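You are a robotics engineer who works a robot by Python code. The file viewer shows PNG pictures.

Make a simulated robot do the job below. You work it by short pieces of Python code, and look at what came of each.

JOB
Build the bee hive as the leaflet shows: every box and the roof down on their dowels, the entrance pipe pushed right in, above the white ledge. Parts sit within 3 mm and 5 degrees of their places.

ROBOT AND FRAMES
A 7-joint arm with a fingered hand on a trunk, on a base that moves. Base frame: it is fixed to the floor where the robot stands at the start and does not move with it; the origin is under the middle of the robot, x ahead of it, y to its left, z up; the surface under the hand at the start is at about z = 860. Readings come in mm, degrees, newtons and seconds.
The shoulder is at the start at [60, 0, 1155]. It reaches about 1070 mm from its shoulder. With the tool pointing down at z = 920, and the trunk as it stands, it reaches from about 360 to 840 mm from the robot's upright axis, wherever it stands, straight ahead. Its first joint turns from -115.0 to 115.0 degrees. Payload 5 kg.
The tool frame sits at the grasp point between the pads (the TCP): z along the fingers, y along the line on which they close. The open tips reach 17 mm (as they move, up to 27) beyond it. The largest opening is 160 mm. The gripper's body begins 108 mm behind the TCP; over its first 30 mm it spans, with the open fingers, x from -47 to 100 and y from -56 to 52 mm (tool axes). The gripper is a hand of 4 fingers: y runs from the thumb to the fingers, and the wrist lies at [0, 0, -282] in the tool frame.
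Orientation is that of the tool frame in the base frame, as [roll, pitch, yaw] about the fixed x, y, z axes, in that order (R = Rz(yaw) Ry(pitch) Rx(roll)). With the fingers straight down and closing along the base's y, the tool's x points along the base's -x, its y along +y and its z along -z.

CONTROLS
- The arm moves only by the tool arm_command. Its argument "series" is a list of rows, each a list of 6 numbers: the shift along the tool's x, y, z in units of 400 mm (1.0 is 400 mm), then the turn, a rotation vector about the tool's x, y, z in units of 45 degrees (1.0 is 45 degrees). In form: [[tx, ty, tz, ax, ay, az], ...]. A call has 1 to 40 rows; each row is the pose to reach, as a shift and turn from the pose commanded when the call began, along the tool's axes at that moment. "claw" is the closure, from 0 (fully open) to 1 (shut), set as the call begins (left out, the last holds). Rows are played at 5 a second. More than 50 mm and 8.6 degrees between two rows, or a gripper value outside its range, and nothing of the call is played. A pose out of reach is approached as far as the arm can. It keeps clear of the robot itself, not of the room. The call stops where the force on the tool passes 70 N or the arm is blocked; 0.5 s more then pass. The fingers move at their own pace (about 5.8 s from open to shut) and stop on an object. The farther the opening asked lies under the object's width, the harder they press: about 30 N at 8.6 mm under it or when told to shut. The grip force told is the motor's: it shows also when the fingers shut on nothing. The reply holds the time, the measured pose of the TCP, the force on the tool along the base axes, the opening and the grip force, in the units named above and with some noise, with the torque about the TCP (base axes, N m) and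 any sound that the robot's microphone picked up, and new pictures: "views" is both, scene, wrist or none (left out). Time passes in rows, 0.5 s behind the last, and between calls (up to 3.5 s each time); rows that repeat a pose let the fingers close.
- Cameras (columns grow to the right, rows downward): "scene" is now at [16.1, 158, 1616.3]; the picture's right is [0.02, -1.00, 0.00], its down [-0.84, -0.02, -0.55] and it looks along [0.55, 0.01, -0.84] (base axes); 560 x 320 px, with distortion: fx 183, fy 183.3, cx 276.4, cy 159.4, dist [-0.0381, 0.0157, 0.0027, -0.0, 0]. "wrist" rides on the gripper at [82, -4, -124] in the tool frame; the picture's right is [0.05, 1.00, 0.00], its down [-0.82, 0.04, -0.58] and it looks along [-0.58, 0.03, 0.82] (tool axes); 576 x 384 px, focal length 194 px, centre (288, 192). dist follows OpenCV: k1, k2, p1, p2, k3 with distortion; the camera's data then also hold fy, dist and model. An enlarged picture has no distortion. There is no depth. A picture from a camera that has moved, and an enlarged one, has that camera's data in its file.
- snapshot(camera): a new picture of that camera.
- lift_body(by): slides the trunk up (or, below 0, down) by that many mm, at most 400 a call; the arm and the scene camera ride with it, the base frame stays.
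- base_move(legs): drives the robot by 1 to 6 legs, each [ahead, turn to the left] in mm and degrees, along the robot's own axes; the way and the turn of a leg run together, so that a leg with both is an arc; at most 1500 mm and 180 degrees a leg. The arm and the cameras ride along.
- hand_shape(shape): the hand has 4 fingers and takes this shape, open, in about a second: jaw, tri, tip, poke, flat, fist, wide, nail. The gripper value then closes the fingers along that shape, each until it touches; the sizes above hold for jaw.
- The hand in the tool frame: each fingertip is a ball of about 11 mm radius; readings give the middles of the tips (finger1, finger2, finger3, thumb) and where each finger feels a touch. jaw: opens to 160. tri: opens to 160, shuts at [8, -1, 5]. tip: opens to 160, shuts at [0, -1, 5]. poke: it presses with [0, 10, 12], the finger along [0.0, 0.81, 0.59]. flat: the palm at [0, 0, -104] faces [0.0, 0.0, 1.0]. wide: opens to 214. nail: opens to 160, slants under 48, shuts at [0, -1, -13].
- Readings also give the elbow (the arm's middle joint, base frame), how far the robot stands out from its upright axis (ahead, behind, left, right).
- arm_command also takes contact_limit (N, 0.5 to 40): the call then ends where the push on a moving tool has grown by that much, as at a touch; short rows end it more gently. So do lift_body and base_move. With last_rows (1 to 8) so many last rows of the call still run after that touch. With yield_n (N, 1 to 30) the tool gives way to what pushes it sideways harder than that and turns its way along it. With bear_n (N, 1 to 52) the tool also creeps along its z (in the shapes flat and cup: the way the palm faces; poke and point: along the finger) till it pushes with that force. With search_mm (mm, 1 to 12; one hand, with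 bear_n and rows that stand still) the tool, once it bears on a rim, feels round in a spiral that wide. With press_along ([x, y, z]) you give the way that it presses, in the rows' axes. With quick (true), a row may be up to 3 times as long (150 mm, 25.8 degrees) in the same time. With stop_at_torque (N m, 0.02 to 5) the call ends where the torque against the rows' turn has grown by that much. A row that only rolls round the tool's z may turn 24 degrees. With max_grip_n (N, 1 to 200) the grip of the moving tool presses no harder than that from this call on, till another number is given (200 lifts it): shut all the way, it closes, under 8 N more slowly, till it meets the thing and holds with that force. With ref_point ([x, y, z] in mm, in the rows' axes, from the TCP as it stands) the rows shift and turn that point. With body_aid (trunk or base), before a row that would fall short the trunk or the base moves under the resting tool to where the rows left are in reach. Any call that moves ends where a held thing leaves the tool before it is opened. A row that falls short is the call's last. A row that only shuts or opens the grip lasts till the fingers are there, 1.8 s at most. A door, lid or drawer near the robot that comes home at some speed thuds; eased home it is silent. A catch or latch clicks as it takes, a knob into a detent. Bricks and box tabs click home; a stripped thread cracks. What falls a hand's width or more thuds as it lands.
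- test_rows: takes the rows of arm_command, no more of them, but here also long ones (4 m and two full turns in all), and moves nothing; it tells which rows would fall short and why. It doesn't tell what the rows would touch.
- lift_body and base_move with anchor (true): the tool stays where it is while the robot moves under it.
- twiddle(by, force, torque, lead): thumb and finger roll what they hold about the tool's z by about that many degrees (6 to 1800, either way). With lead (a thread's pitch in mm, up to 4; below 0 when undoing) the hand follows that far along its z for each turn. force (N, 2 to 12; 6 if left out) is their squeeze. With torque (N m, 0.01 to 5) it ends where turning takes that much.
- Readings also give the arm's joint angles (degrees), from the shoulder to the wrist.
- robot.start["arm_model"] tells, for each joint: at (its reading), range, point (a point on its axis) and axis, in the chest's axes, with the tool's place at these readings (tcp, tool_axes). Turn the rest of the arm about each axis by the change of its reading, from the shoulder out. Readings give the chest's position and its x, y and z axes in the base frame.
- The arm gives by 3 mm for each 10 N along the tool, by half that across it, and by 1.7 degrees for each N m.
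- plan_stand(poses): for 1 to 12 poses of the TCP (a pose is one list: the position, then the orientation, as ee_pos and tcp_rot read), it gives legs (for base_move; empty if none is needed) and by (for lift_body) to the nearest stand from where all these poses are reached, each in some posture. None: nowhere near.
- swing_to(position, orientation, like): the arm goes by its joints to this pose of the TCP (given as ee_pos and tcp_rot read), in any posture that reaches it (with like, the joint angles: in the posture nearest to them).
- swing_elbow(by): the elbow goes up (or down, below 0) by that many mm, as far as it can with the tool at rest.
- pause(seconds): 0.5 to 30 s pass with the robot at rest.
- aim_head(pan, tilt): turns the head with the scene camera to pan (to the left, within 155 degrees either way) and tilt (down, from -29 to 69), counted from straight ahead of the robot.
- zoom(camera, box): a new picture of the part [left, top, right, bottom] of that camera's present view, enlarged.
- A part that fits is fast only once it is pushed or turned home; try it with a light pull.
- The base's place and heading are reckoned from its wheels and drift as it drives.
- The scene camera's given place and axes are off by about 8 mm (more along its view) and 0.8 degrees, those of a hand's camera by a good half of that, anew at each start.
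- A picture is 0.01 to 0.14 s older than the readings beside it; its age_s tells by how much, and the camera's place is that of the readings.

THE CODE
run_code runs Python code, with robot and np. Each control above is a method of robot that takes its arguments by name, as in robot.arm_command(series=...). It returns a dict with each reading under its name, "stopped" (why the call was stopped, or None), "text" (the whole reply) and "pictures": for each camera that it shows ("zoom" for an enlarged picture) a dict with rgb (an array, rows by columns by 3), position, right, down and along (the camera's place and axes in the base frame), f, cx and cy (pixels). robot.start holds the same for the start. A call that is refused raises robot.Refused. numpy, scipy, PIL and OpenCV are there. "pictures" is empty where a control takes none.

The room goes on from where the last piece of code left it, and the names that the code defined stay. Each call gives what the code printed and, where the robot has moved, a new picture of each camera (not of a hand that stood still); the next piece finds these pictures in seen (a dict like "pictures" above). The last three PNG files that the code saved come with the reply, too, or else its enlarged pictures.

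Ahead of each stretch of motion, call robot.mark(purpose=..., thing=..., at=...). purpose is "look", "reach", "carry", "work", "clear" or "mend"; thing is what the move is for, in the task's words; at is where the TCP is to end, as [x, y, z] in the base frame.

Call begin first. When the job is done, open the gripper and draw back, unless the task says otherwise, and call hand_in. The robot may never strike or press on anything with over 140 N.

Request:
begin()

```text
The code runs in /workdir/runs/start0.
time_s: 0.0
ee_pos: [600.7, -184.3, 1182.4]
tcp_rot: [-180.0, -0.1, 179.9]
contact_force: [-0.7, 0.1, 0.4]
moment: [-0.02, 0.0, -0.01]
finger_gap: 160.3
gripper_force: 0.0
shape: jaw
fingertips: [[30.1, 90.2, 7.1], [0.0, 90.5, 6.0], [-30.1, 89.8, 7.0], [0.1, -92.0, 3.8]]
joint angles: [26.5, 21.6, 10.4, 79.6, -32.4, 94.7, -134.6]
elbow: [222.6, -71.6, 1498.4]
trunk travel left (down, up): [-764.0, 226.0]
robot x, y, heading: [-1.9, 4.1, 0.2]
stands out: [667.0, 302.0, 345.0, 345.0]
chest position: [-0.3, -0.9, 1154.4]
chest axes: [[1.0, 0.0, -0.0001], [0.0, 1.0, 0.0], [0.0001, 0.0, 1.0]]
head pan, tilt: [1.1, 56.8]
at 0 s; pictures: scene, wrist
```

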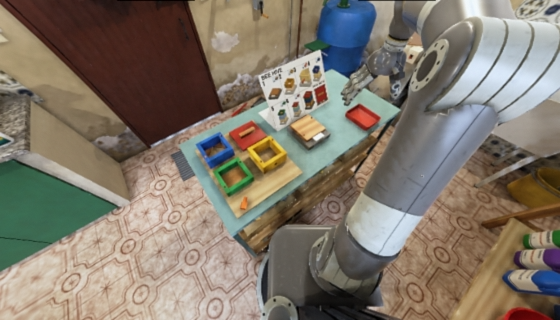

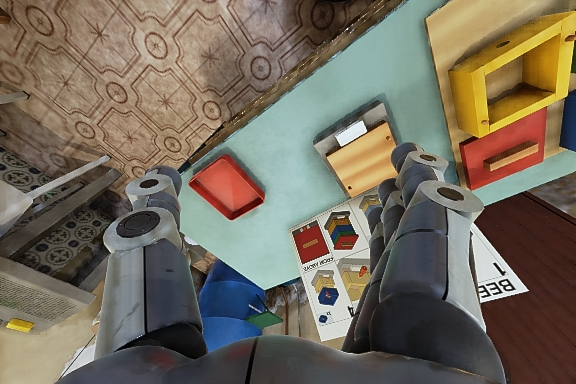

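```python
from PIL import Image
import cv2
print(robot.start.keys())
print(robot.start['arm_model'])
for k,v in robot.start['pictures'].items(): print(k,{a:b for a,b in v.items() if a!='rgb'})
def sv(p,name): Image.fromarray(p['rgb']).save(name)
z=robot.zoom(camera='scene',box=[250,45,340,135]); p=z['pictures']['zoom']; print(p['rgb'].shape,{a:b for a,b in p.items() if a!='rgb'}); sv(p,'a.png')
z=robot.zoom(camera='scene',box=[185,115,305,220]); p=z['pictures']['zoom'];sv(p,'b.png')
z=robot.zoom(camera='wrist',box=[280,185,400,345]); p=z['pictures']['zoom'];sv(p,'c.png')
```

```text
dict_keys(['stopped', 'text', 'time_s', 'ee_pos', 'tcp_rot', 'contact_force', 'moment', 'finger_gap', 'gripper_force', 'shape', 'fingertips', 'joint angles', 'elbow', 'trunk travel left (down, up)', 'robot x, y, heading', 'stands out', 'chest position', 'chest axes', 'head pan, tilt', 'pictures', 'arm_model'])
{'at': [26.55, 21.65, 10.41, 79.59, -32.39, 94.68, -134.6], 'range': [[-112.0, 112.0], [-18.0, 155.0], [-147.0, 147.0], [2.0, 147.0], [-164.0, 164.0], [-164.0, 164.0], [-172.0, 172.0]], 'point': [[59.9, 0.0, -99.9], [59.9, 0.0, 0.1], [98.2, -19.1, 107.9], [223.1, -73.5, 345.3], [348.2, -112.5, 360.3], [600.4, -185.3, 309.8], [600.4, -185.4, 239.8]], 'axis': [[0.0001, 0.0, -1.0], [0.4469, 0.8946, 0.0], [0.3299, -0.1649, 0.9295], [0.2893, 0.9549, 0.0667], [0.9434, -0.2726, -0.1889], [0.6081, 0.6165, -0.5002], [0.0001, -0.0001, -1.0]], 'slides': [False, False, False, False, False, False, False], 'tcp': [600.4, -185.4, 28.1], 'tool_axes': [[-1.0, 0.0, -0.0001], [0.0, 1.0, -0.0001], [0.0001, -0.0001, -1.0]]}
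scene {'position': array([  16.1,  158. , 1616.3]), 'right': array([ 0.0189, -0.9998,  0.    ]), 'down': array([-0.8363, -0.0158, -0.5481]), 'along': array([ 0.548 ,  0.0104, -0.8364]), 'f': 183.0, 'cx': 276.4, 'cy': 159.4, 'fy': 183.3, 'dist': array([-0.0381,  0.0157,  0.0027, -0.    ,  0.    ]), 'model': 'radial', 'age_s': 0.027}
wrist {'position': array([ 519.5, -189.7, 1306.3]), 'right': array([-0.0514,  0.9987,  0.0013]), 'down': array([0.8152, 0.0412, 0.5777]), 'along': array([ 0.5768,  0.0307, -0.8163]), 'f': 194.2, 'cx': 288.0, 'cy': 192.0, 'age_s': 0.037}
(318, 560, 3) {'position': array([  16.1,  158. , 1616.3]), 'right': array([ 0.0189, -0.9998,  0.    ]), 'down': array([-0.8363, -0.0158, -0.5481]), 'along': array([ 0.548 ,  0.0104, -0.8364]), 'f': 631.2, 'cx': 214.4, 'cy': 402.4, 'age_s': 0.027}
at 0 s; pictures: a.png, b.png, c.png
```

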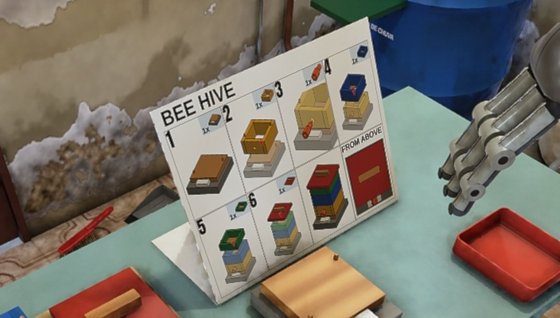

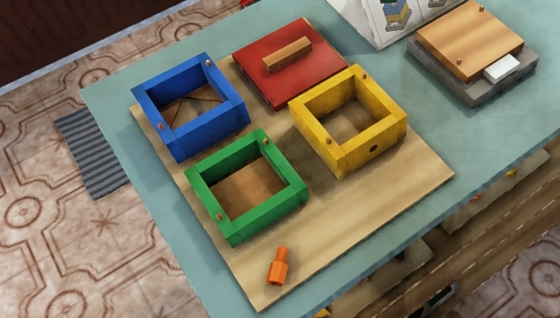

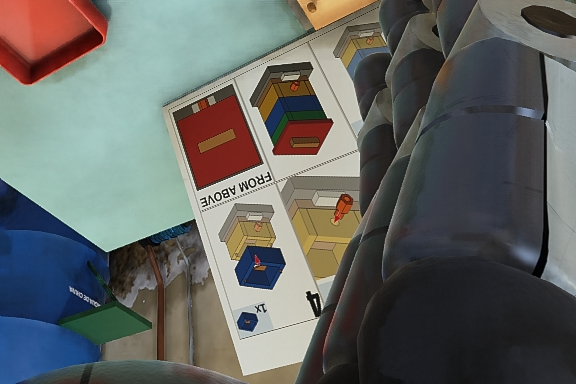

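```python
def zm(cam,box,name=None,scale=2):
    p=robot.zoom(camera=cam,box=box)['pictures']['zoom']
    if name:
        im=Image.fromarray(p['rgb']); im=im.resize((im.width*scale,im.height*scale),Image.LANCZOS); im.save(name)
    return p
p=zm('scene',[258,65,303,100],'a.png');print(p['f'],p['rgb'].shape)
p=zm('scene',[290,52,335,92],'b.png');print(p['f'])
p=zm('scene',[268,85,333,130],'c.png');print(p['f'])
```

```text
1619.8 (318, 560, 3)
1402.1
1271.5
at 0 s; pictures: a.png, b.png, c.png
```

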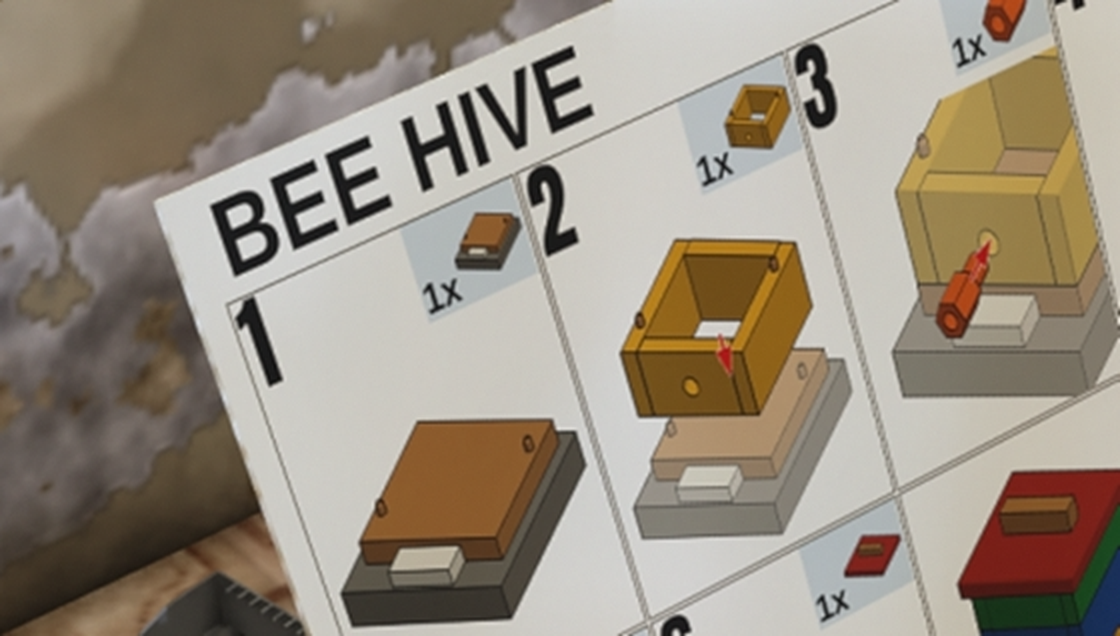

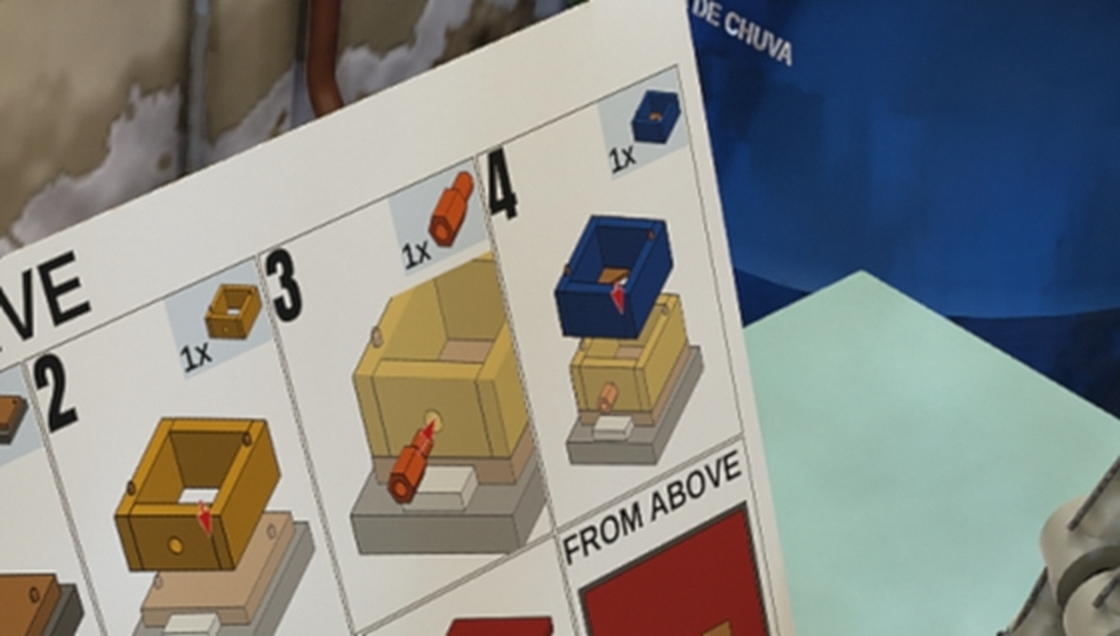

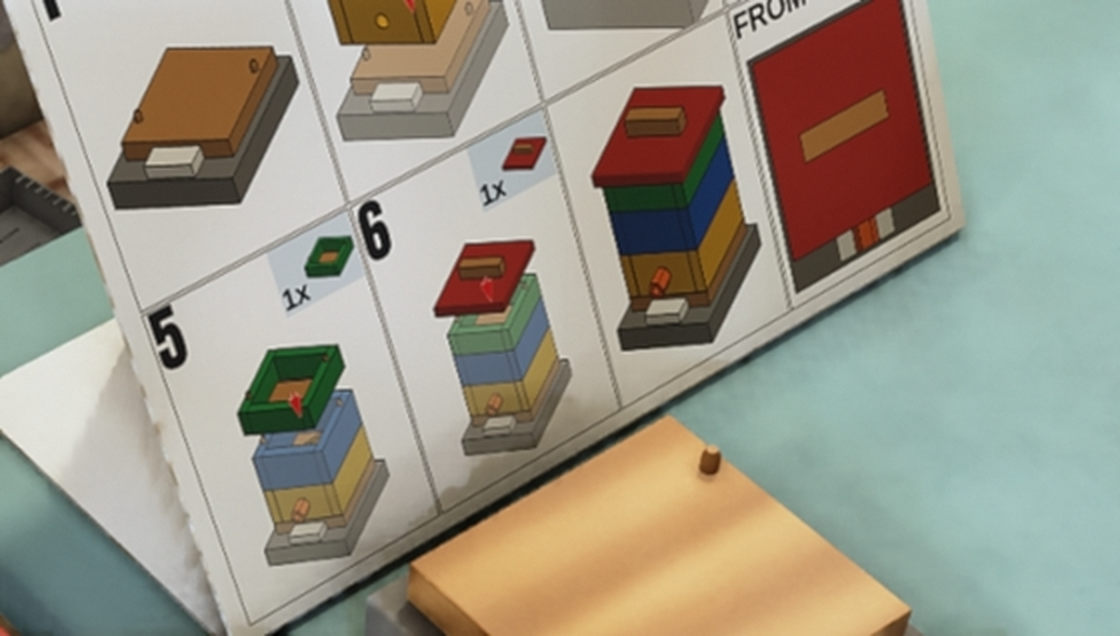

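```python
P={}
P['base']=zm('scene',[285,110,337,153],'a.png')
P['yel']=zm('scene',[243,133,292,177],'b.png')
P['blue']=zm('scene',[192,128,240,172],'c.png')
for k in P: print(k,P[k]['f'])
```

```text
base 1341.1
yel 1323.6
blue 1313.9
at 0 s; pictures: a.png, b.png, c.png
```

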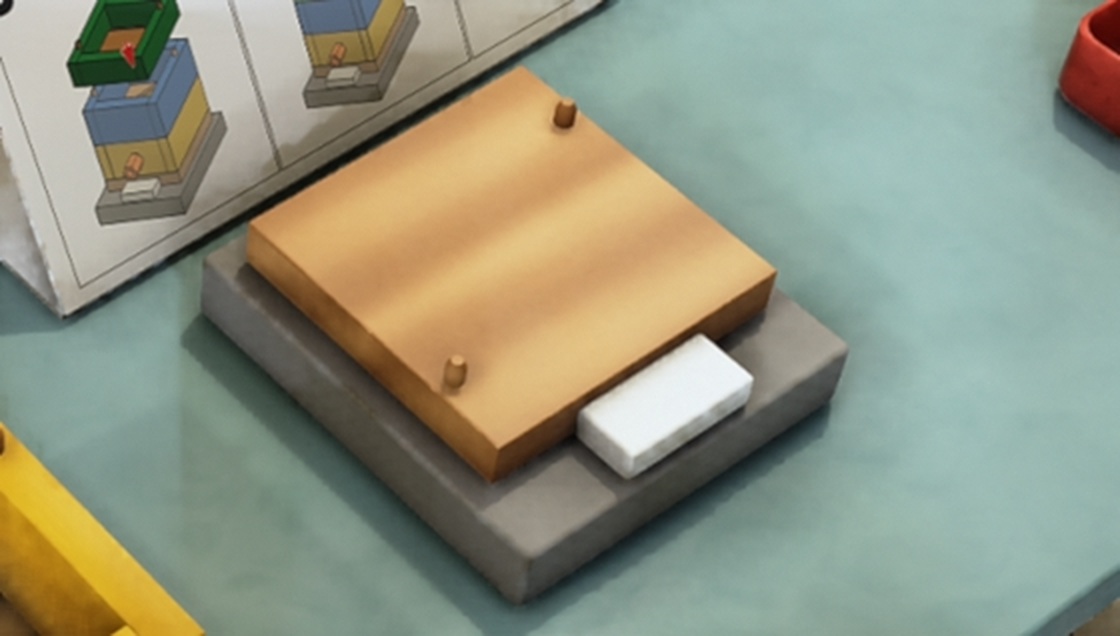

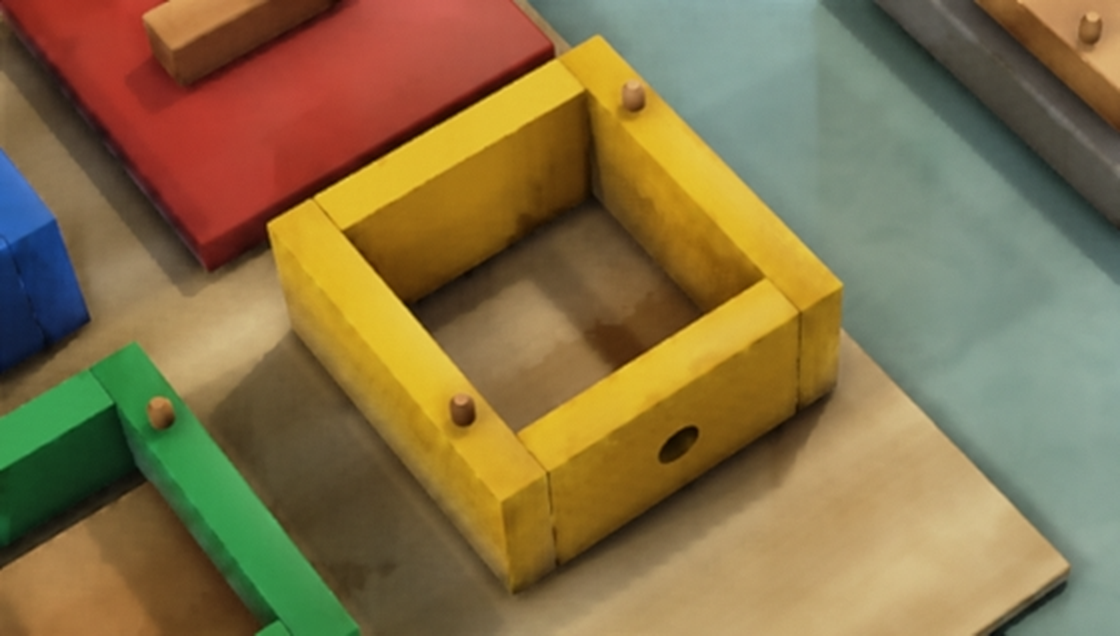

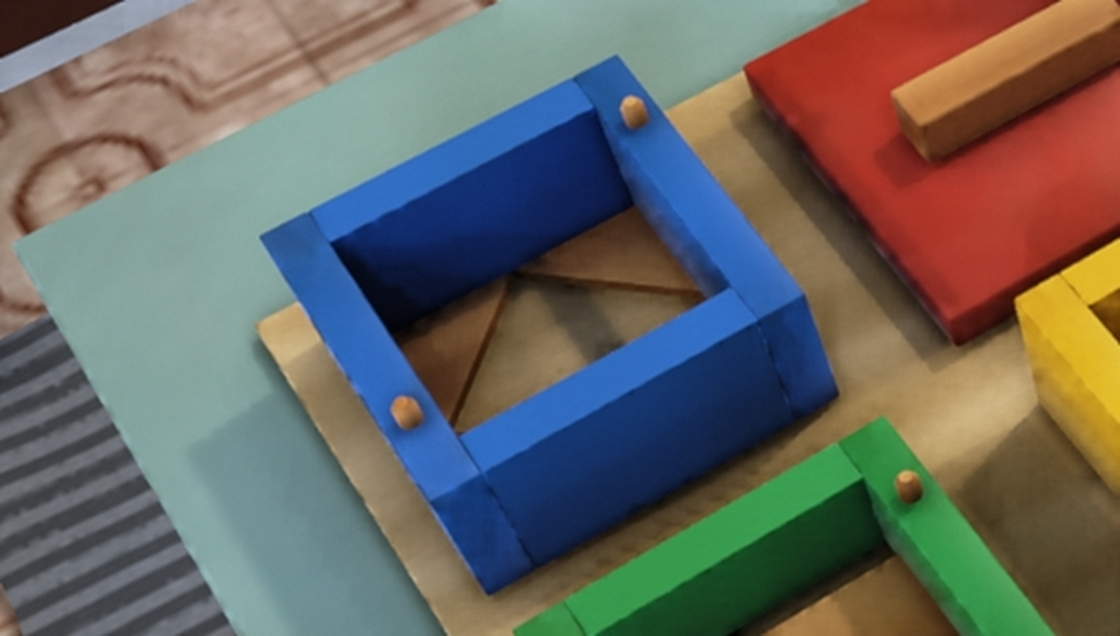

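```python
P['green']=zm('scene',[210,155,258,199],'a.png')
P['roof']=zm('scene',[225,117,272,154],'b.png')
P['pipe']=zm('scene',[230,190,260,215],'c.png')
for k in P: print(k,P[k]['f'])
```

```text
base 1341.1
yel 1323.6
blue 1313.9
green 1318.7
roof 1562.7
pipe 2318.5
at 0 s; pictures: a.png, b.png, c.png
```

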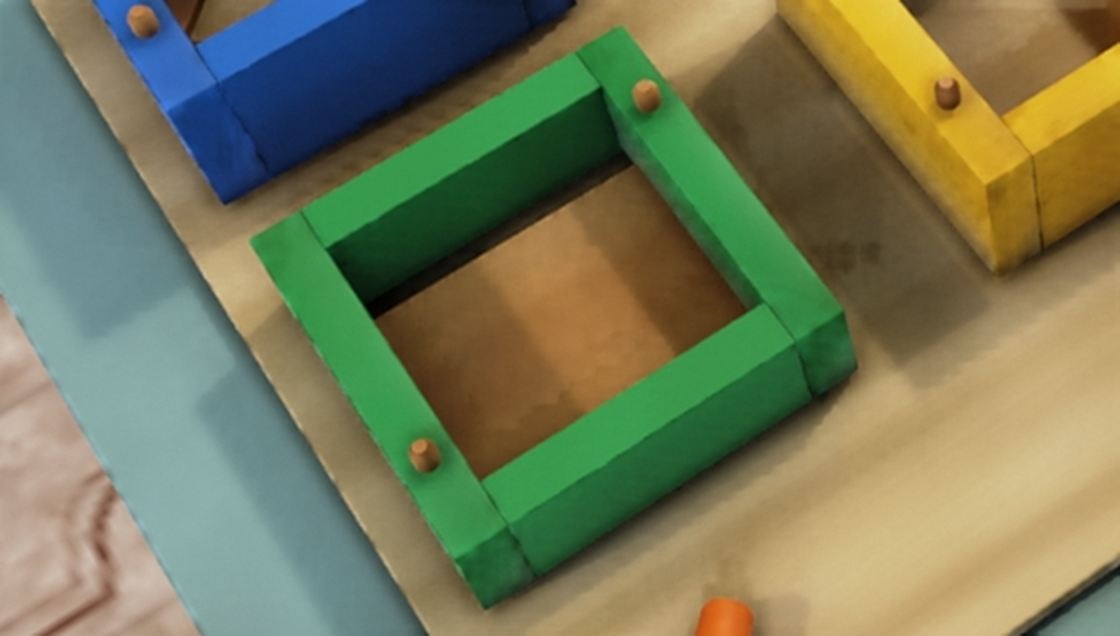

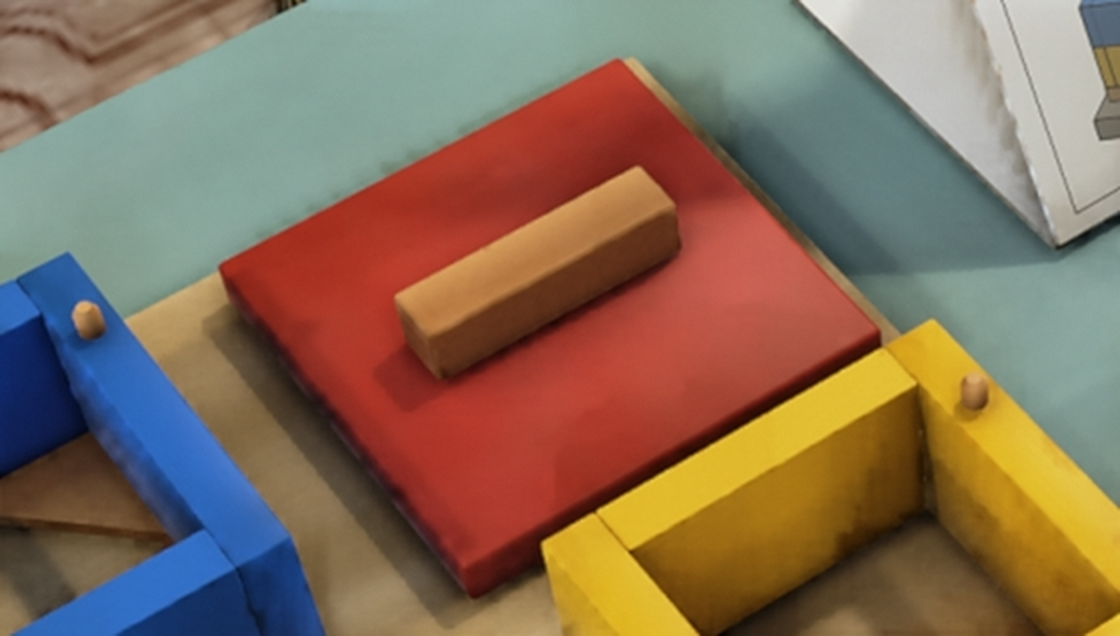

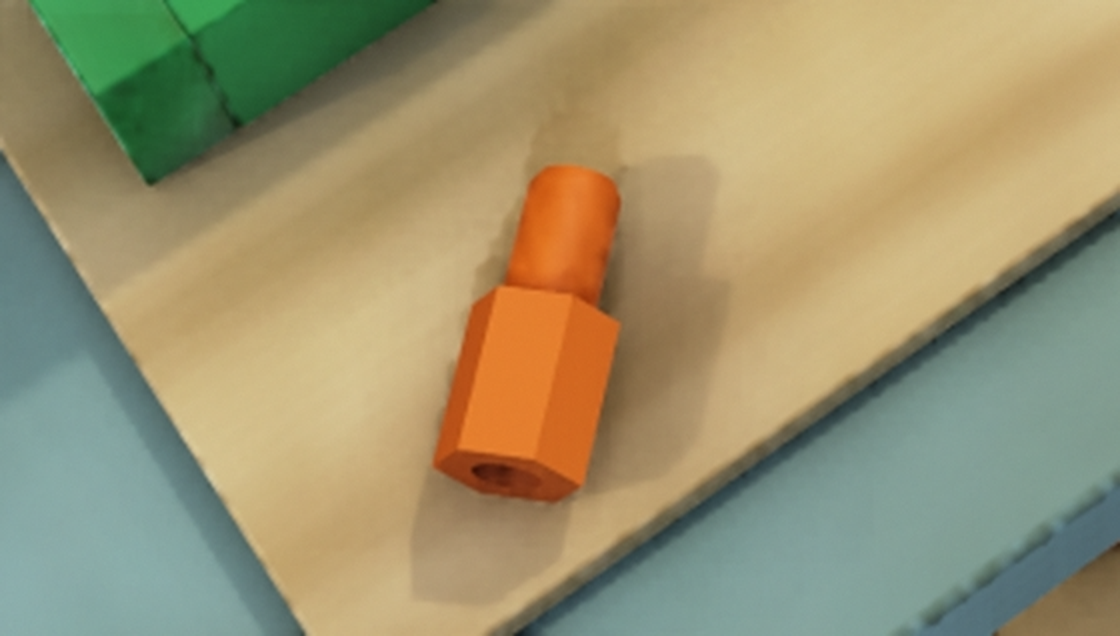

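```python
W={}
W['base']=zm('wrist',[305,95,410,200],'a.png')
W['yel']=zm('wrist',[440,5,576,145],'b.png')
W['roof']=zm('wrist',[455,100,560,195],'c.png')
for k in W: print(k,W[k]['f'])
```

```text
base 710.1
yel 532.6
roof 784.8
at 0 s; pictures: a.png, b.png, c.png
```

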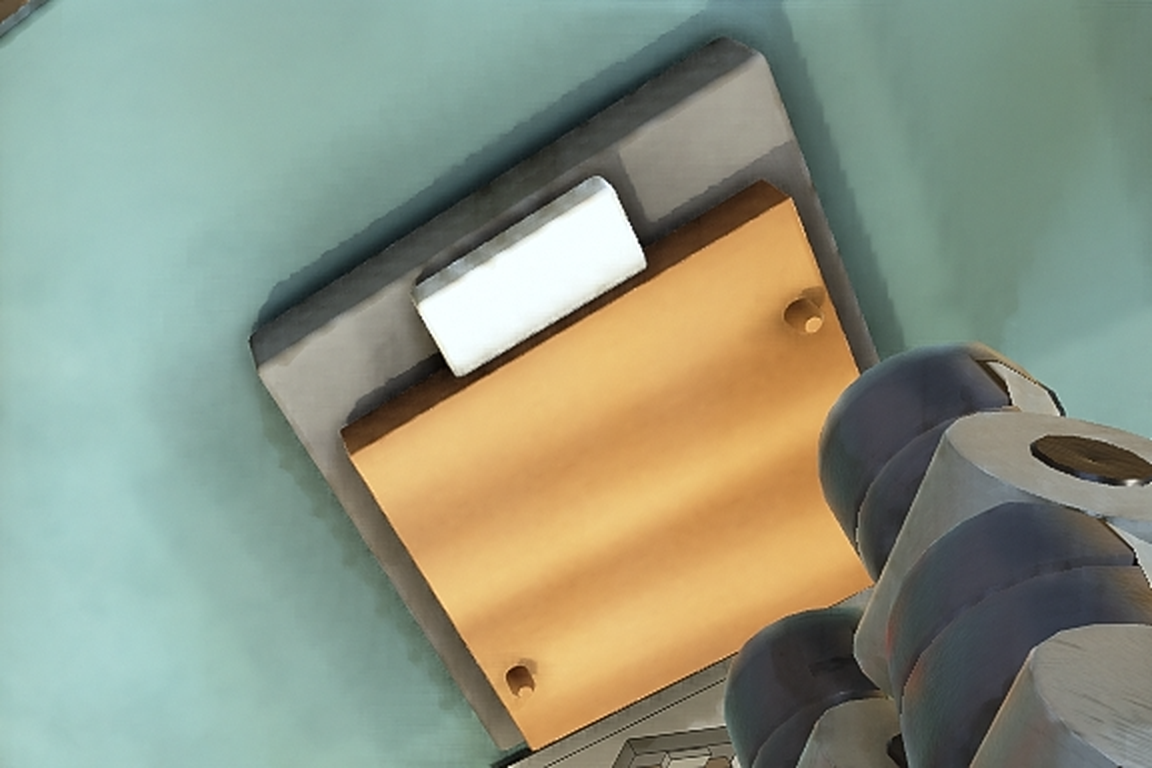

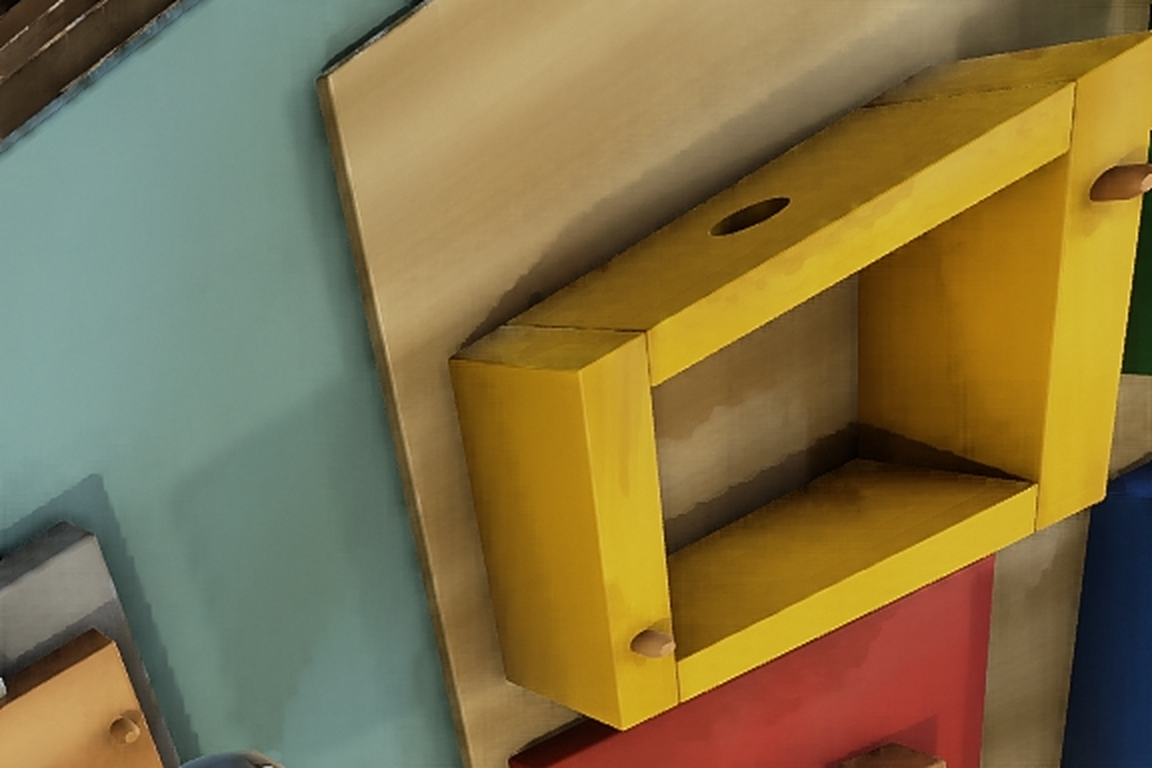

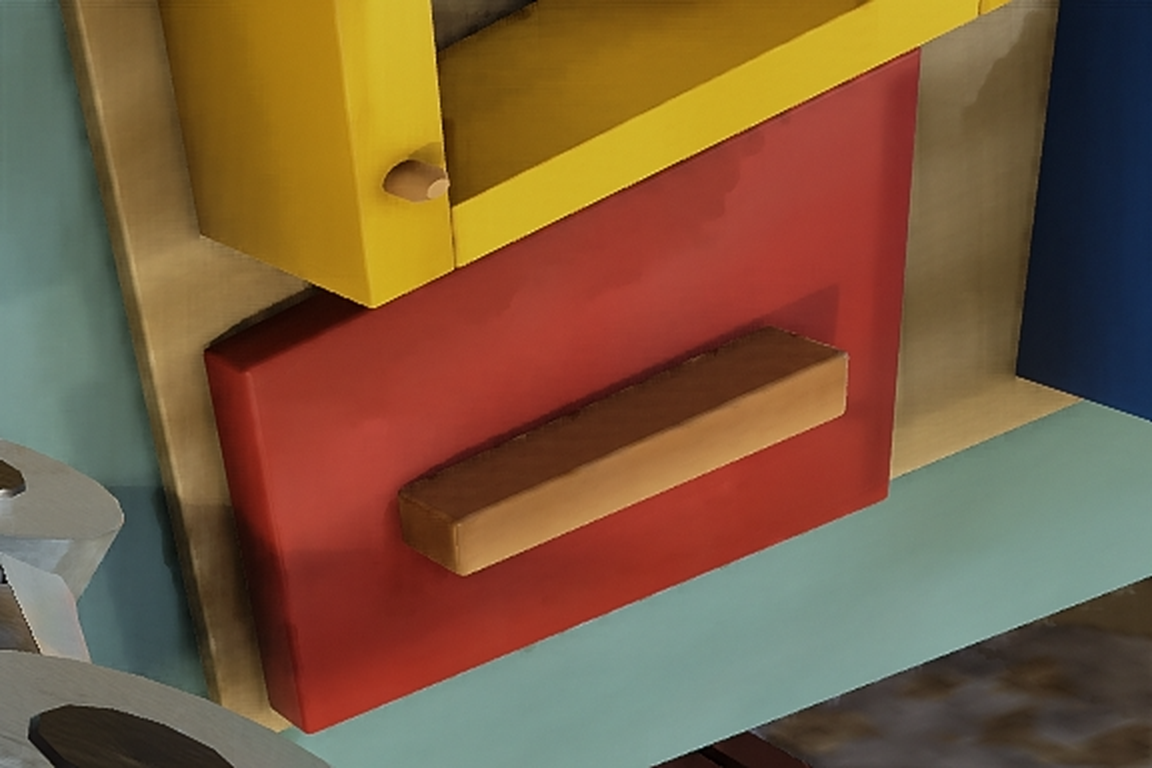

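```python
np.set_printoptions(precision=1,suppress=True,linewidth=150)
def ray(p,uv,s=2):
    d=np.array(p['along'])+np.array(p['right'])*(uv[0]/s-p['cx'])/p['f']+np.array(p['down'])*(uv[1]/s-p['cy'])/p['f']
    return np.array(p['position'],float),d/np.linalg.norm(d)
def tri(obs):
    A=np.zeros((3,3));b=np.zeros(3);rs=[ray(*o) for o in obs]
    for o,d in rs:
        M=np.eye(3)-np.outer(d,d);A+=M;b+=M@o
    x=np.linalg.solve(A,b)
    return x,[round(float(np.linalg.norm(np.cross(x-o,d))),1) for o,d in rs]
def onz(p,uv,z,s=2):
    o,d=ray(p,uv,s);return o+d*(z-o[2])/d[2]
def proj(p,X,s=2):
    M=np.array([p['right'],p['down'],p['along']]).T
    v=np.linalg.solve(M,(np.array(X,float)-p['position']).T).T
    return np.stack([(v[...,0]/v[...,2]*p['f']+p['cx'])*s,(v[...,1]/v[...,2]*p['f']+p['cy'])*s],-1)
pairs={'bFL':('base',(497,449),(793,199)),'bFR':('base',(777,271),(350,456)),'bBR':('base',(521,66),(535,751)),
'bdFL':('base',(457,359),(814,324)),'bdBR':('base',(567,102),(524,690)),'gFLbot':('base',(520,604),(727,36)),'gFRbot':('base',(834,398),(249,342)),
'yFR':('yel',(842,285),(581,371)),'yBR':('yel',(598,35),(623,730)),'yBL':('yel',(268,223),(1106,497)),'yFL':('yel',(502,502),(1153,31)),
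'yFRb':('yel',(836,388),(451,358)),'yFLb':('yel',(514,593),(958,60)),'ydBR':('yel',(634,86),(668,646)),'yhole':('yel',(679,444),(750,216)),
'rBR':('roof',(620,58),(311,733)),'rBL':('roof',(220,266),(888,496)),'rFR':('roof',(880,330),(248,371)),'hBR':('roof',(639,166),(464,574)),'hBL':('roof',(395,296),(845,414)),'hFR':('roof',(676,207),(459,523)),'hFL':('roof',(430,339),(848,354))}
for k,(n,a,b) in pairs.items(): print(k,*tri([(P[n],a),(W[n],b)]))
```

```text
bFL [617.8  17.4 892.1] [7.3, 7.3]
bFR [705.7 -92.8 888. ] [6.1, 6.1]
bBR [813.3  -7.6 890.6] [8.6, 8.6]
bdFL [649.4  30.2 903.2] [7.3, 7.3]
bdBR [782.4 -21.3 899.8] [7.4, 7.4]
gFLbot [584.6   5.6 845.4] [7.1, 7.1]
gFRbot [ 688.6 -122.6  837.3] [6.6, 6.6]
yFR [523.  121.9 914. ] [7.9, 7.9]
yBR [631.9 205.3 913.2] [9.6, 9.6]
yBL [546.7 312.1 915.5] [10.2, 10.2]
yFL [438.9 228.5 914.2] [8.3, 8.3]
yFRb [522.5 121.6 853.5] [8.4, 8.4]
yFLb [437.  228.8 862.4] [10.3, 10.3]
ydBR [599.3 191.5 924.1] [9.1, 9.1]
yhole [480.3 174.8 883.1] [8.3, 8.3]
rBR [783.8 316.  871.3] [11.9, 11.9]
rBL [689.9 435.7 871.6] [12.8, 12.8]
rFR [664.1 224.  871. ] [10.2, 10.2]
hBR [712.9 301.1 893.4] [11.2, 11.2]
hBL [658.  371.7 893.9] [12.0, 12.0]
hFR [696.4 288.4 893.3] [11.7, 11.7]
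hFL [641.4 359.1 893.5] [12.1, 12.1]
at 0 s; pictures: none, as the robot has not moved
```

```python
from scipy.spatial.transform import Rotation as Rot, Slerp
from scipy.optimize import least_squares
def RM(rpy): return Rot.from_euler('xyz',rpy,degrees=True).as_matrix()
def Rz(a): return RM([0,0,a])
for i in range(3):
    r=robot.snapshot(camera='wrist'); q=r['pictures']['wrist']; print(list(r.keys()),q['position'],q['right']*1000,q['along']*1000)
for k in P: P[k]['cam']='s';P[k]['st']=0
for k in W: W[k]['cam']='w';W[k]['st']=0
# parameters: name -> [value, prior, sigma]
PAR={}
def par(n,v,s): PAR[n]=[float(v),float(v),float(s)]
for c,sp,sr in (('s',8,0.8),('w',4.5,0.45)):
    for i in range(3): par(f'{c}p{i}',0,sp*(1.5 if i==2 else 1)); par(f'{c}r{i}',0,sr)
par('W',136,10);par('t',20,5);par('hy',60,10);par('hb',60,10);par('hg',36,10);par('zb',860,20);par('zf',895,20)
par('da',40,10);par('db',58,10);par('dh',12,5);par('RW',152,10);par('rh',16,5);par('HL',90,10);par('HW',20,5);par('HH',22,5);par('hz',30,10);par('fh',18,6)
for n,x,y in (('base',715,5),('yel',535,217),('blue',570,465),('green',420,350),('roof',677,330)):
    par(n+'x',x,100);par(n+'y',y,100);par(n+'a',38,20)
def cur(): return {k:v[0] for k,v in PAR.items()}
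def camM(p):
    M=np.array([p['right'],p['down'],p['along']]).T;U,_,Vt=np.linalg.svd(M);return U@Vt
def cpose(p,V):
    if 'M' not in p: p['M']=camM(p)
    c=p['cam'];M=p['M']
    pos=p['position']+M@np.array([V[c+'p0'],V[c+'p1'],V[c+'p2']])
    M2=M@Rot.from_rotvec(np.radians([V[c+'r0'],V[c+'r1'],V[c+'r2']])).as_matrix()
    k=f"n{c}{p['st']}_"
    if k+'0' in V:
        pos=pos+np.array([V[k+str(i)] for i in range(3)])
        M2=Rot.from_rotvec(np.radians([V[k+str(i)] for i in range(3,6)])).as_matrix()@M2
    return pos,M2
def cproj(p,X,V,s=1):
    pos,M=cpose(p,V);v=(np.array(X,float)-pos)@M
    return np.stack([v[...,0]/v[...,2]*p['f']+p['cx'],v[...,1]/v[...,2]*p['f']+p['cy']],-1)*s
def corr(p,V=None):
    V=V or cur();pos,M=cpose(p,V);q=dict(p);q.update(position=pos,right=M[:,0],down=M[:,1],along=M[:,2]);return q
def opose(n,V):
    z=V['zf'] if n=='base' else V['zb']
    return np.array([V[n+'x'],V[n+'y'],z]),Rz(V[n+'a'])
SG={'FL':(-1,1),'FR':(-1,-1),'BL':(1,1),'BR':(1,-1)}
def hgt(n,V): return {'base':0,'yel':V['hy'],'blue':V['hb'],'green':V['hg'],'roof':V['rh']}[n]
def lpt(n,f,V):
    w=(V['RW'] if n=='roof' else V['W'])/2;h=hgt(n,V)
    if f=='hole': return np.array([-w,0,V['hz']])
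    a,b=SG[f[1:]]
    return np.array({'t':[a*w,b*w,h],'b':[a*w,b*w,0],'i':[a*(w-V['t']),b*(w-V['t']),h],'d':[a*V['da'],b*V['db'],h+V['dh']],'h':[a*V['HW']/2,b*V['HL']/2,h+V['HH']]}[f[0]])
def wpt(n,f,V):
    o,R=opose(n,V);return o+R@lpt(n,f,V)
OBS=[]
def add(p,n,**kw):
    for f,uv in kw.items(): OBS.append((p,n,f,np.array(uv)/2))
add(P['base'],'base',tBL=(249,223),tBR=(521,66),tFR=(777,271),tFL=(497,449),dFL=(457,359),dBR=(567,102))
add(W['base'],'base',tFL=(793,199),tFR=(350,456),tBR=(535,751),dFL=(814,324),dBR=(524,690))
add(P['yel'],'yel',tBL=(268,223),tBR=(598,35),tFR=(842,285),tFL=(502,502),dFL=(462,399),dBR=(634,86),hole=(679,444),bFL=(514,593),bFR=(836,388),bBL=(292,328),iBL=(342,231),iBR=(585,91),iFR=(766,279),iFL=(515,434))
add(W['yel'],'yel',tFR=(581,371),tBR=(623,730),tBL=(1106,497),tFL=(1153,31),bFR=(451,358),bBR=(508,679),bFL=(958,60),dBR=(668,646),hole=(750,216),iFR=(652,386),iFL=(1070,151),iBL=(1037,484),iBR=(677,661))
add(P['blue'],'blue',tBL=(260,237),tBR=(616,54),tFR=(804,292),tFL=(432,503),bFL=(489,595),bFR=(839,394),dFL=(403,403),dBR=(631,102))
add(P['green'],'green',tBL=(250,241),tBR=(620,25),tFR=(844,309),tFL=(453,559),bFL=(485,609),bFR=(857,366),dFL=(421,447),dBR=(645,87))
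add(P['roof'],'roof',tBL=(220,266),tBR=(620,58),tFR=(880,330),tFL=(465,567),bFL=(470,598),hBR=(639,166),hBL=(395,296),hFR=(676,207),hFL=(430,339))
add(W['roof'],'roof',tBR=(311,733),tBL=(888,496),tFR=(248,371),bFR=(205,350),hBR=(464,574),hBL=(845,414),hFR=(459,523),hFL=(848,354))
def solve(resf,free=None,loss='soft_l1'):
    names=free or list(PAR);V0=cur()
    def f(x):
        V=dict(V0);V.update(zip(names,x))
        return np.concatenate([resf(V),[(V[n]-PAR[n][1])/PAR[n][2] for n in names]])
    s=least_squares(f,[V0[n] for n in names],loss=loss,f_scale=2,x_scale=[min(PAR[n][2],3) for n in names],max_nfev=30)
    for n,v in zip(names,s.x): PAR[n][0]=float(v)
    sd=np.sqrt(np.diag(np.linalg.inv(s.jac.T@s.jac)))
    return s,dict(zip(names,sd))
def ptres(V): return np.concatenate([(cproj(p,wpt(n,f,V),V)-uv)/0.8 for p,n,f,uv in OBS])
s,sd=solve(ptres)
def show(sd,skip='n'): print('; '.join(f'{n} {PAR[n][0]:.2f}±{sd[n]:.2f}' for n in sd if not n.startswith(skip)))
show(sd);print(np.sqrt(np.mean(ptres(cur())**2))*0.8)
```

```text
['stopped', 'text', 'taken', 'pictures'] [ 519.5 -189.7 1306.3] [-51.4 998.7   1.3] [ 576.8   30.7 -816.3]
['stopped', 'text', 'taken', 'pictures'] [ 519.5 -189.7 1306.3] [-51.4 998.7   1.3] [ 576.8   30.7 -816.3]
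['stopped', 'text', 'taken', 'pictures'] [ 519.5 -189.7 1306.3] [-51.4 998.7   1.3] [ 576.8   30.7 -816.3]
sp0 1.08±5.88; sr0 0.65±0.13; sp1 -3.68±5.07; sr1 -0.33±0.24; sp2 -7.11±8.97; sr2 0.86±0.32; wp0 0.29±4.17; wr0 0.07±0.13; wp1 -1.38±4.13; wr1 -0.07±0.24; wp2 2.67±5.83; wr2 -0.24±0.32; W 136.96±1.90; t 18.06±0.29; hy 58.29±0.92; hb 59.06±1.06; hg 37.96±0.95; zb 860.34±8.10; zf 900.87±7.70; da 35.32±0.54; db 59.68±0.84; dh 10.11±0.34; RW 152.35±2.14; rh 16.21±0.55; HL 89.47±1.27; HW 21.08±0.56; HH 22.06±0.44; hz 26.46±0.77; fh 18.00±6.00; basex 715.86±6.32; basey 3.15±4.80; basea 37.58±0.40; yelx 539.94±5.46; yely 216.57±6.10; yela 37.55±0.39; bluex 567.06±6.42; bluey 480.16±9.20; bluea 37.82±0.41; greenx 422.68±5.73; greeny 369.24±7.70; greena 37.67±0.40; roofx 682.60±6.57; roofy 330.08±7.60; roofa 37.51±0.39
1.2046149513239488
at 0 s; pictures: none, as the robot has not moved
```

```python
from scipy.ndimage import map_coordinates, gaussian_filter
POSEF={}   # (name, state) -> function V -> (o,R); default: start pose
def getpose(n,st,V):
    best=None
    for (m,s0),f in POSEF.items():
        if m==n and s0<=st and (best is None or s0>best[0]): best=(s0,f)
    return best[1](V,st) if best else opose(n,V)
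def solids(n,V):
    w=V['W']/2;t=V['t'];h=hgt(n,V)
    if n=='base': return [([-w,-w,-V['fh']],[w,w,0]),([-w-25,-31,-V['fh']],[-w,31,-5])]
    if n=='roof':
        w=V['RW']/2;return [([-w,-w,0],[w,w,h]),([-V['HW']/2,-V['HL']/2,h],[V['HW']/2,V['HL']/2,h+V['HH']])]
    return [([-w,w-t,0],[w,w,h]),([-w,-w,0],[w,-w+t,h]),([-w,-w,0],[-w+t,w,h]),([w-t,-w,0],[w,w,h])]
def ring(a,b,z):
    c=[(-a,b,z),(-a,-b,z),(a,-b,z),(a,b,z)];return [(c[i],c[(i+1)%4]) for i in range(4)]
def verts(a,b,z0,z1): return [((x*a,y*b,z0),(x*a,y*b,z1)) for x in(-1,1) for y in(-1,1)]
def edges(n,V):
    w=V['W']/2;t=V['t'];h=hgt(n,V)
    if n=='base': E=ring(w,w,0)+ring(w,w,-V['fh'])+verts(w,w,-V['fh'],0)
    elif n=='roof':
        w=V['RW']/2;E=ring(w,w,h)+ring(w,w,0)+ring(V['HW']/2,V['HL']/2,h+V['HH'])+ring(V['HW']/2,V['HL']/2,h)
    else: E=ring(w,w,h)+ring(w-t,w-t,h)+ring(w,w,0)+verts(w,w,0,h)
    return np.array(E,float)
NAMES=['base','yel','blue','green','roof']
HUE={'base':(10,45),'yel':(36,60),'blue':(200,235),'green':(110,158),'roof':(-15,40)}
def visible(X,C,st,V):
    ok=np.ones(len(X),bool)
    for n in NAMES:
        o,R=getpose(n,st,V);x=(X-o)@R;c=(C-o)@R;d=c-x
        for lo,hi in solids(n,V):
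            lo=np.array(lo)+0.05;hi=np.array(hi)-0.05
            with np.errstate(all='ignore'):
                t0=(lo-x)/d;t1=(hi-x)/d
            tn=np.minimum(t0,t1).max(1);tf=np.maximum(t0,t1).min(1)
            ok&=~((tn<tf)&(tf>0)&(tn<1))
    return ok
def find_edges(p,names,V,rad=4,step=7):
    if 'sm' not in p: p['sm']=gaussian_filter(p['rgb'].astype(float),(0.7,0.7,0))
    im=p['sm'];H,Wd=im.shape[:2];C,M=cpose(p,V);out=[]
    for n in names:
        o,R=getpose(n,p['st'],V);E=edges(n,V)@R.T+o;I=[];T=[];U=[];N=[]
        for i,(A,B) in enumerate(E):
            if min((A-C)@M[:,2],(B-C)@M[:,2])<15: continue
            a,b=cproj(p,[A,B],V);L=np.linalg.norm(b-a);k=int(min(L/step,40))
            if k<2: continue
            t=np.linspace(0.07,0.93,k);X=A+np.outer(t,B-A);uv=cproj(p,X,V)
            ok=visible(X,C,p['st'],V)&(uv[:,0]>rad+4)&(uv[:,0]<Wd-rad-4)&(uv[:,1]>rad+4)&(uv[:,1]<H-rad-4)
            if not ok.any(): continue
            t=t[ok];uv=uv[ok];e=(b-a)/L;nn=np.array([-e[1],e[0]]);ss=np.arange(-rad-3,rad+3.01,0.25)
            pts=uv[:,None,None,:]+ss[None,:,None,None]*nn+np.arange(-2,3)[None,None,:,None]*e
            pr=np.stack([map_coordinates(im[...,c],[pts[...,1]-.5,pts[...,0]-.5],order=1,mode='nearest') for c in range(3)],-1).mean(2)
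            g=np.zeros(pr.shape[:2]);g[:,3:-3]=np.linalg.norm(pr[:,6:]-pr[:,:-6],axis=-1)
            for j in range(len(t)):
                gg=g[j];pk=[m for m in range(12,len(ss)-12) if gg[m]>=gg[m-1] and gg[m]>gg[m+1] and gg[m]>9]
                if not pk: continue
                m=max(pk,key=lambda m:gg[m]*np.exp(-0.5*(ss[m]/rad)**2))
                hsv=cv2.cvtColor((pr[j,[m-12,m+12]][None]/255).astype(np.float32),cv2.COLOR_RGB2HSV)[0]
                hh=np.where(hsv[:,0]>330,hsv[:,0]-360,hsv[:,0])
                if not ((hh>HUE[n][0])&(hh<HUE[n][1])&(hsv[:,1]>0.38)).any(): continue
                d=0.5*(gg[m-1]-gg[m+1])/(gg[m-1]-2*gg[m]+gg[m+1])
                I.append(i);T.append(t[j]);U.append(uv[j]+nn*(ss[m]+0.25*d));N.append(nn)
        if I: out.append((p,n,np.array(I),np.array(T),np.array(U),np.array(N)))
    return out
def eres1(e,V):
    p,n,I,T,U,N=e;o,R=getpose(n,p['st'],V);E=edges(n,V)[I];X=(E[:,0]+(E[:,1]-E[:,0])*T[:,None])@R.T+o
    return ((cproj(p,X,V)-U)*N).sum(1)
def draw(p,name,V=None,names=NAMES,s=2,ED=None):
    V=V or cur();im=cv2.resize(p['rgb'],None,fx=s,fy=s,interpolation=cv2.INTER_CUBIC);C,M=cpose(p,V)
    for n in names:
        o,R=getpose(n,p['st'],V)
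        for A,B in edges(n,V)@R.T+o:
            X=A+np.outer(np.linspace(0,1,int(np.linalg.norm(B-A)/3)+2),B-A);X=X[visible(X,C,p['st'],V)&((X-C)@M[:,2]>10)]
            for u in cproj(p,X,V,s): cv2.circle(im,(int((u[0]-.5)*8),int((u[1]-.5)*8)),8,(255,0,255),-1,cv2.LINE_AA,3)
        if n!='roof':
            for f in('dFL','dBR'):
                u=cproj(p,o+R@lpt(n,f,V),V,s);cv2.circle(im,(int(u[0]),int(u[1])),2,(0,255,255),-1)
    Image.fromarray(im).save(name)
IMS=[(P[k],[k]) for k in NAMES]+[(W[k],[k]) for k in W]
def fit(ims,rads=(4,2.5),free=None,extra=None,sig=0.7):
    for rad in rads:
        V=cur();ED=[e for p,ns in ims for e in find_edges(p,ns,V,rad)]
        s,sd=solve(lambda V:np.concatenate([eres1(e,V)/sig for e in ED]+([extra(V)] if extra else [])),free,loss='cauchy' if rad<5 else 'soft_l1')
    V=cur();print([(e[0]['cam']+str(e[0]['st']),e[1],len(e[2]),round(float(np.median(np.abs(eres1(e,V)))),2)) for e in ED]);return sd
DOBS=[o for o in OBS if o[2][0]=='d' or o[2]=='hole']
def dres(V):
    out=[]
    for p,n,f,uv in DOBS:
        o,R=getpose(n,p['st'],V);out.append((cproj(p,o+R@lpt(n,f,V),V)-uv)/1.0)
    return np.concatenate(out)
import time;t0=time.time()
sd=fit(IMS,extra=dres);show(sd);print(time.time()-t0)
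for o,r_ in zip(DOBS,dres(cur()).reshape(-1,2)): print(o[0]['cam'],o[1],o[2],r_)
draw(P['yel'],'a.png');draw(W['yel'],'b.png');draw(W['base'],'c.png')
```

```text
[('s0', 'base', 130, 0.2), ('s0', 'yel', 252, 0.1), ('s0', 'blue', 245, 0.14), ('s0', 'green', 266, 0.19), ('s0', 'roof', 203, 0.25), ('w0', 'base', 112, 0.09), ('w0', 'yel', 324, 0.11), ('w0', 'roof', 260, 0.16)]
sp0 1.19±5.89; sr0 0.44±0.03; sp1 -5.83±5.24; sr1 -0.33±0.22; sp2 -7.06±9.31; sr2 0.85±0.33; wp0 0.34±4.17; wr0 0.22±0.03; wp1 -1.88±4.36; wr1 -0.04±0.23; wp2 2.44±5.96; wr2 -0.21±0.32; W 137.28±1.94; t 17.91±0.26; hy 59.84±0.85; hb 59.80±0.86; hg 39.41±0.59; zb 859.31±8.25; zf 900.52±7.81; da 35.16±0.56; db 59.59±0.87; dh 9.93±0.37; RW 152.77±2.17; rh 17.00±0.27; HL 90.00±1.29; HW 21.86±0.33; HH 22.31±0.32; hz 28.27±0.73; fh 19.57±0.33; basex 714.27±6.34; basey 3.10±4.80; basea 37.67±0.40; yelx 538.68±5.59; yely 216.48±6.15; yela 37.59±0.40; bluex 565.80±6.57; bluey 480.00±9.33; bluea 37.58±0.40; greenx 421.45±5.99; greeny 369.03±7.78; greena 37.56±0.40; roofx 680.94±6.63; roofy 329.95±7.70; roofa 37.58±0.40
1.2127830982208252
s base dFL [-0.   0.5]
s base dBR [0.4 0.5]
w base dFL [-0.9  0.6]
w base dBR [0.6 0.2]
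s yel dFL [-0.5  0.1]
s yel dBR [-0.4 -0.4]
s yel hole [-0.4 -0.2]
w yel dBR [-0.7  1.1]
w yel hole [-0.1  0.9]
s blue dFL [-0.8 -0.2]
s blue dBR [-0.5  0.4]
s green dFL [-0.7 -0.2]
s green dBR [-0.8  0.2]
at 0 s; pictures: a.png, b.png, c.png
```

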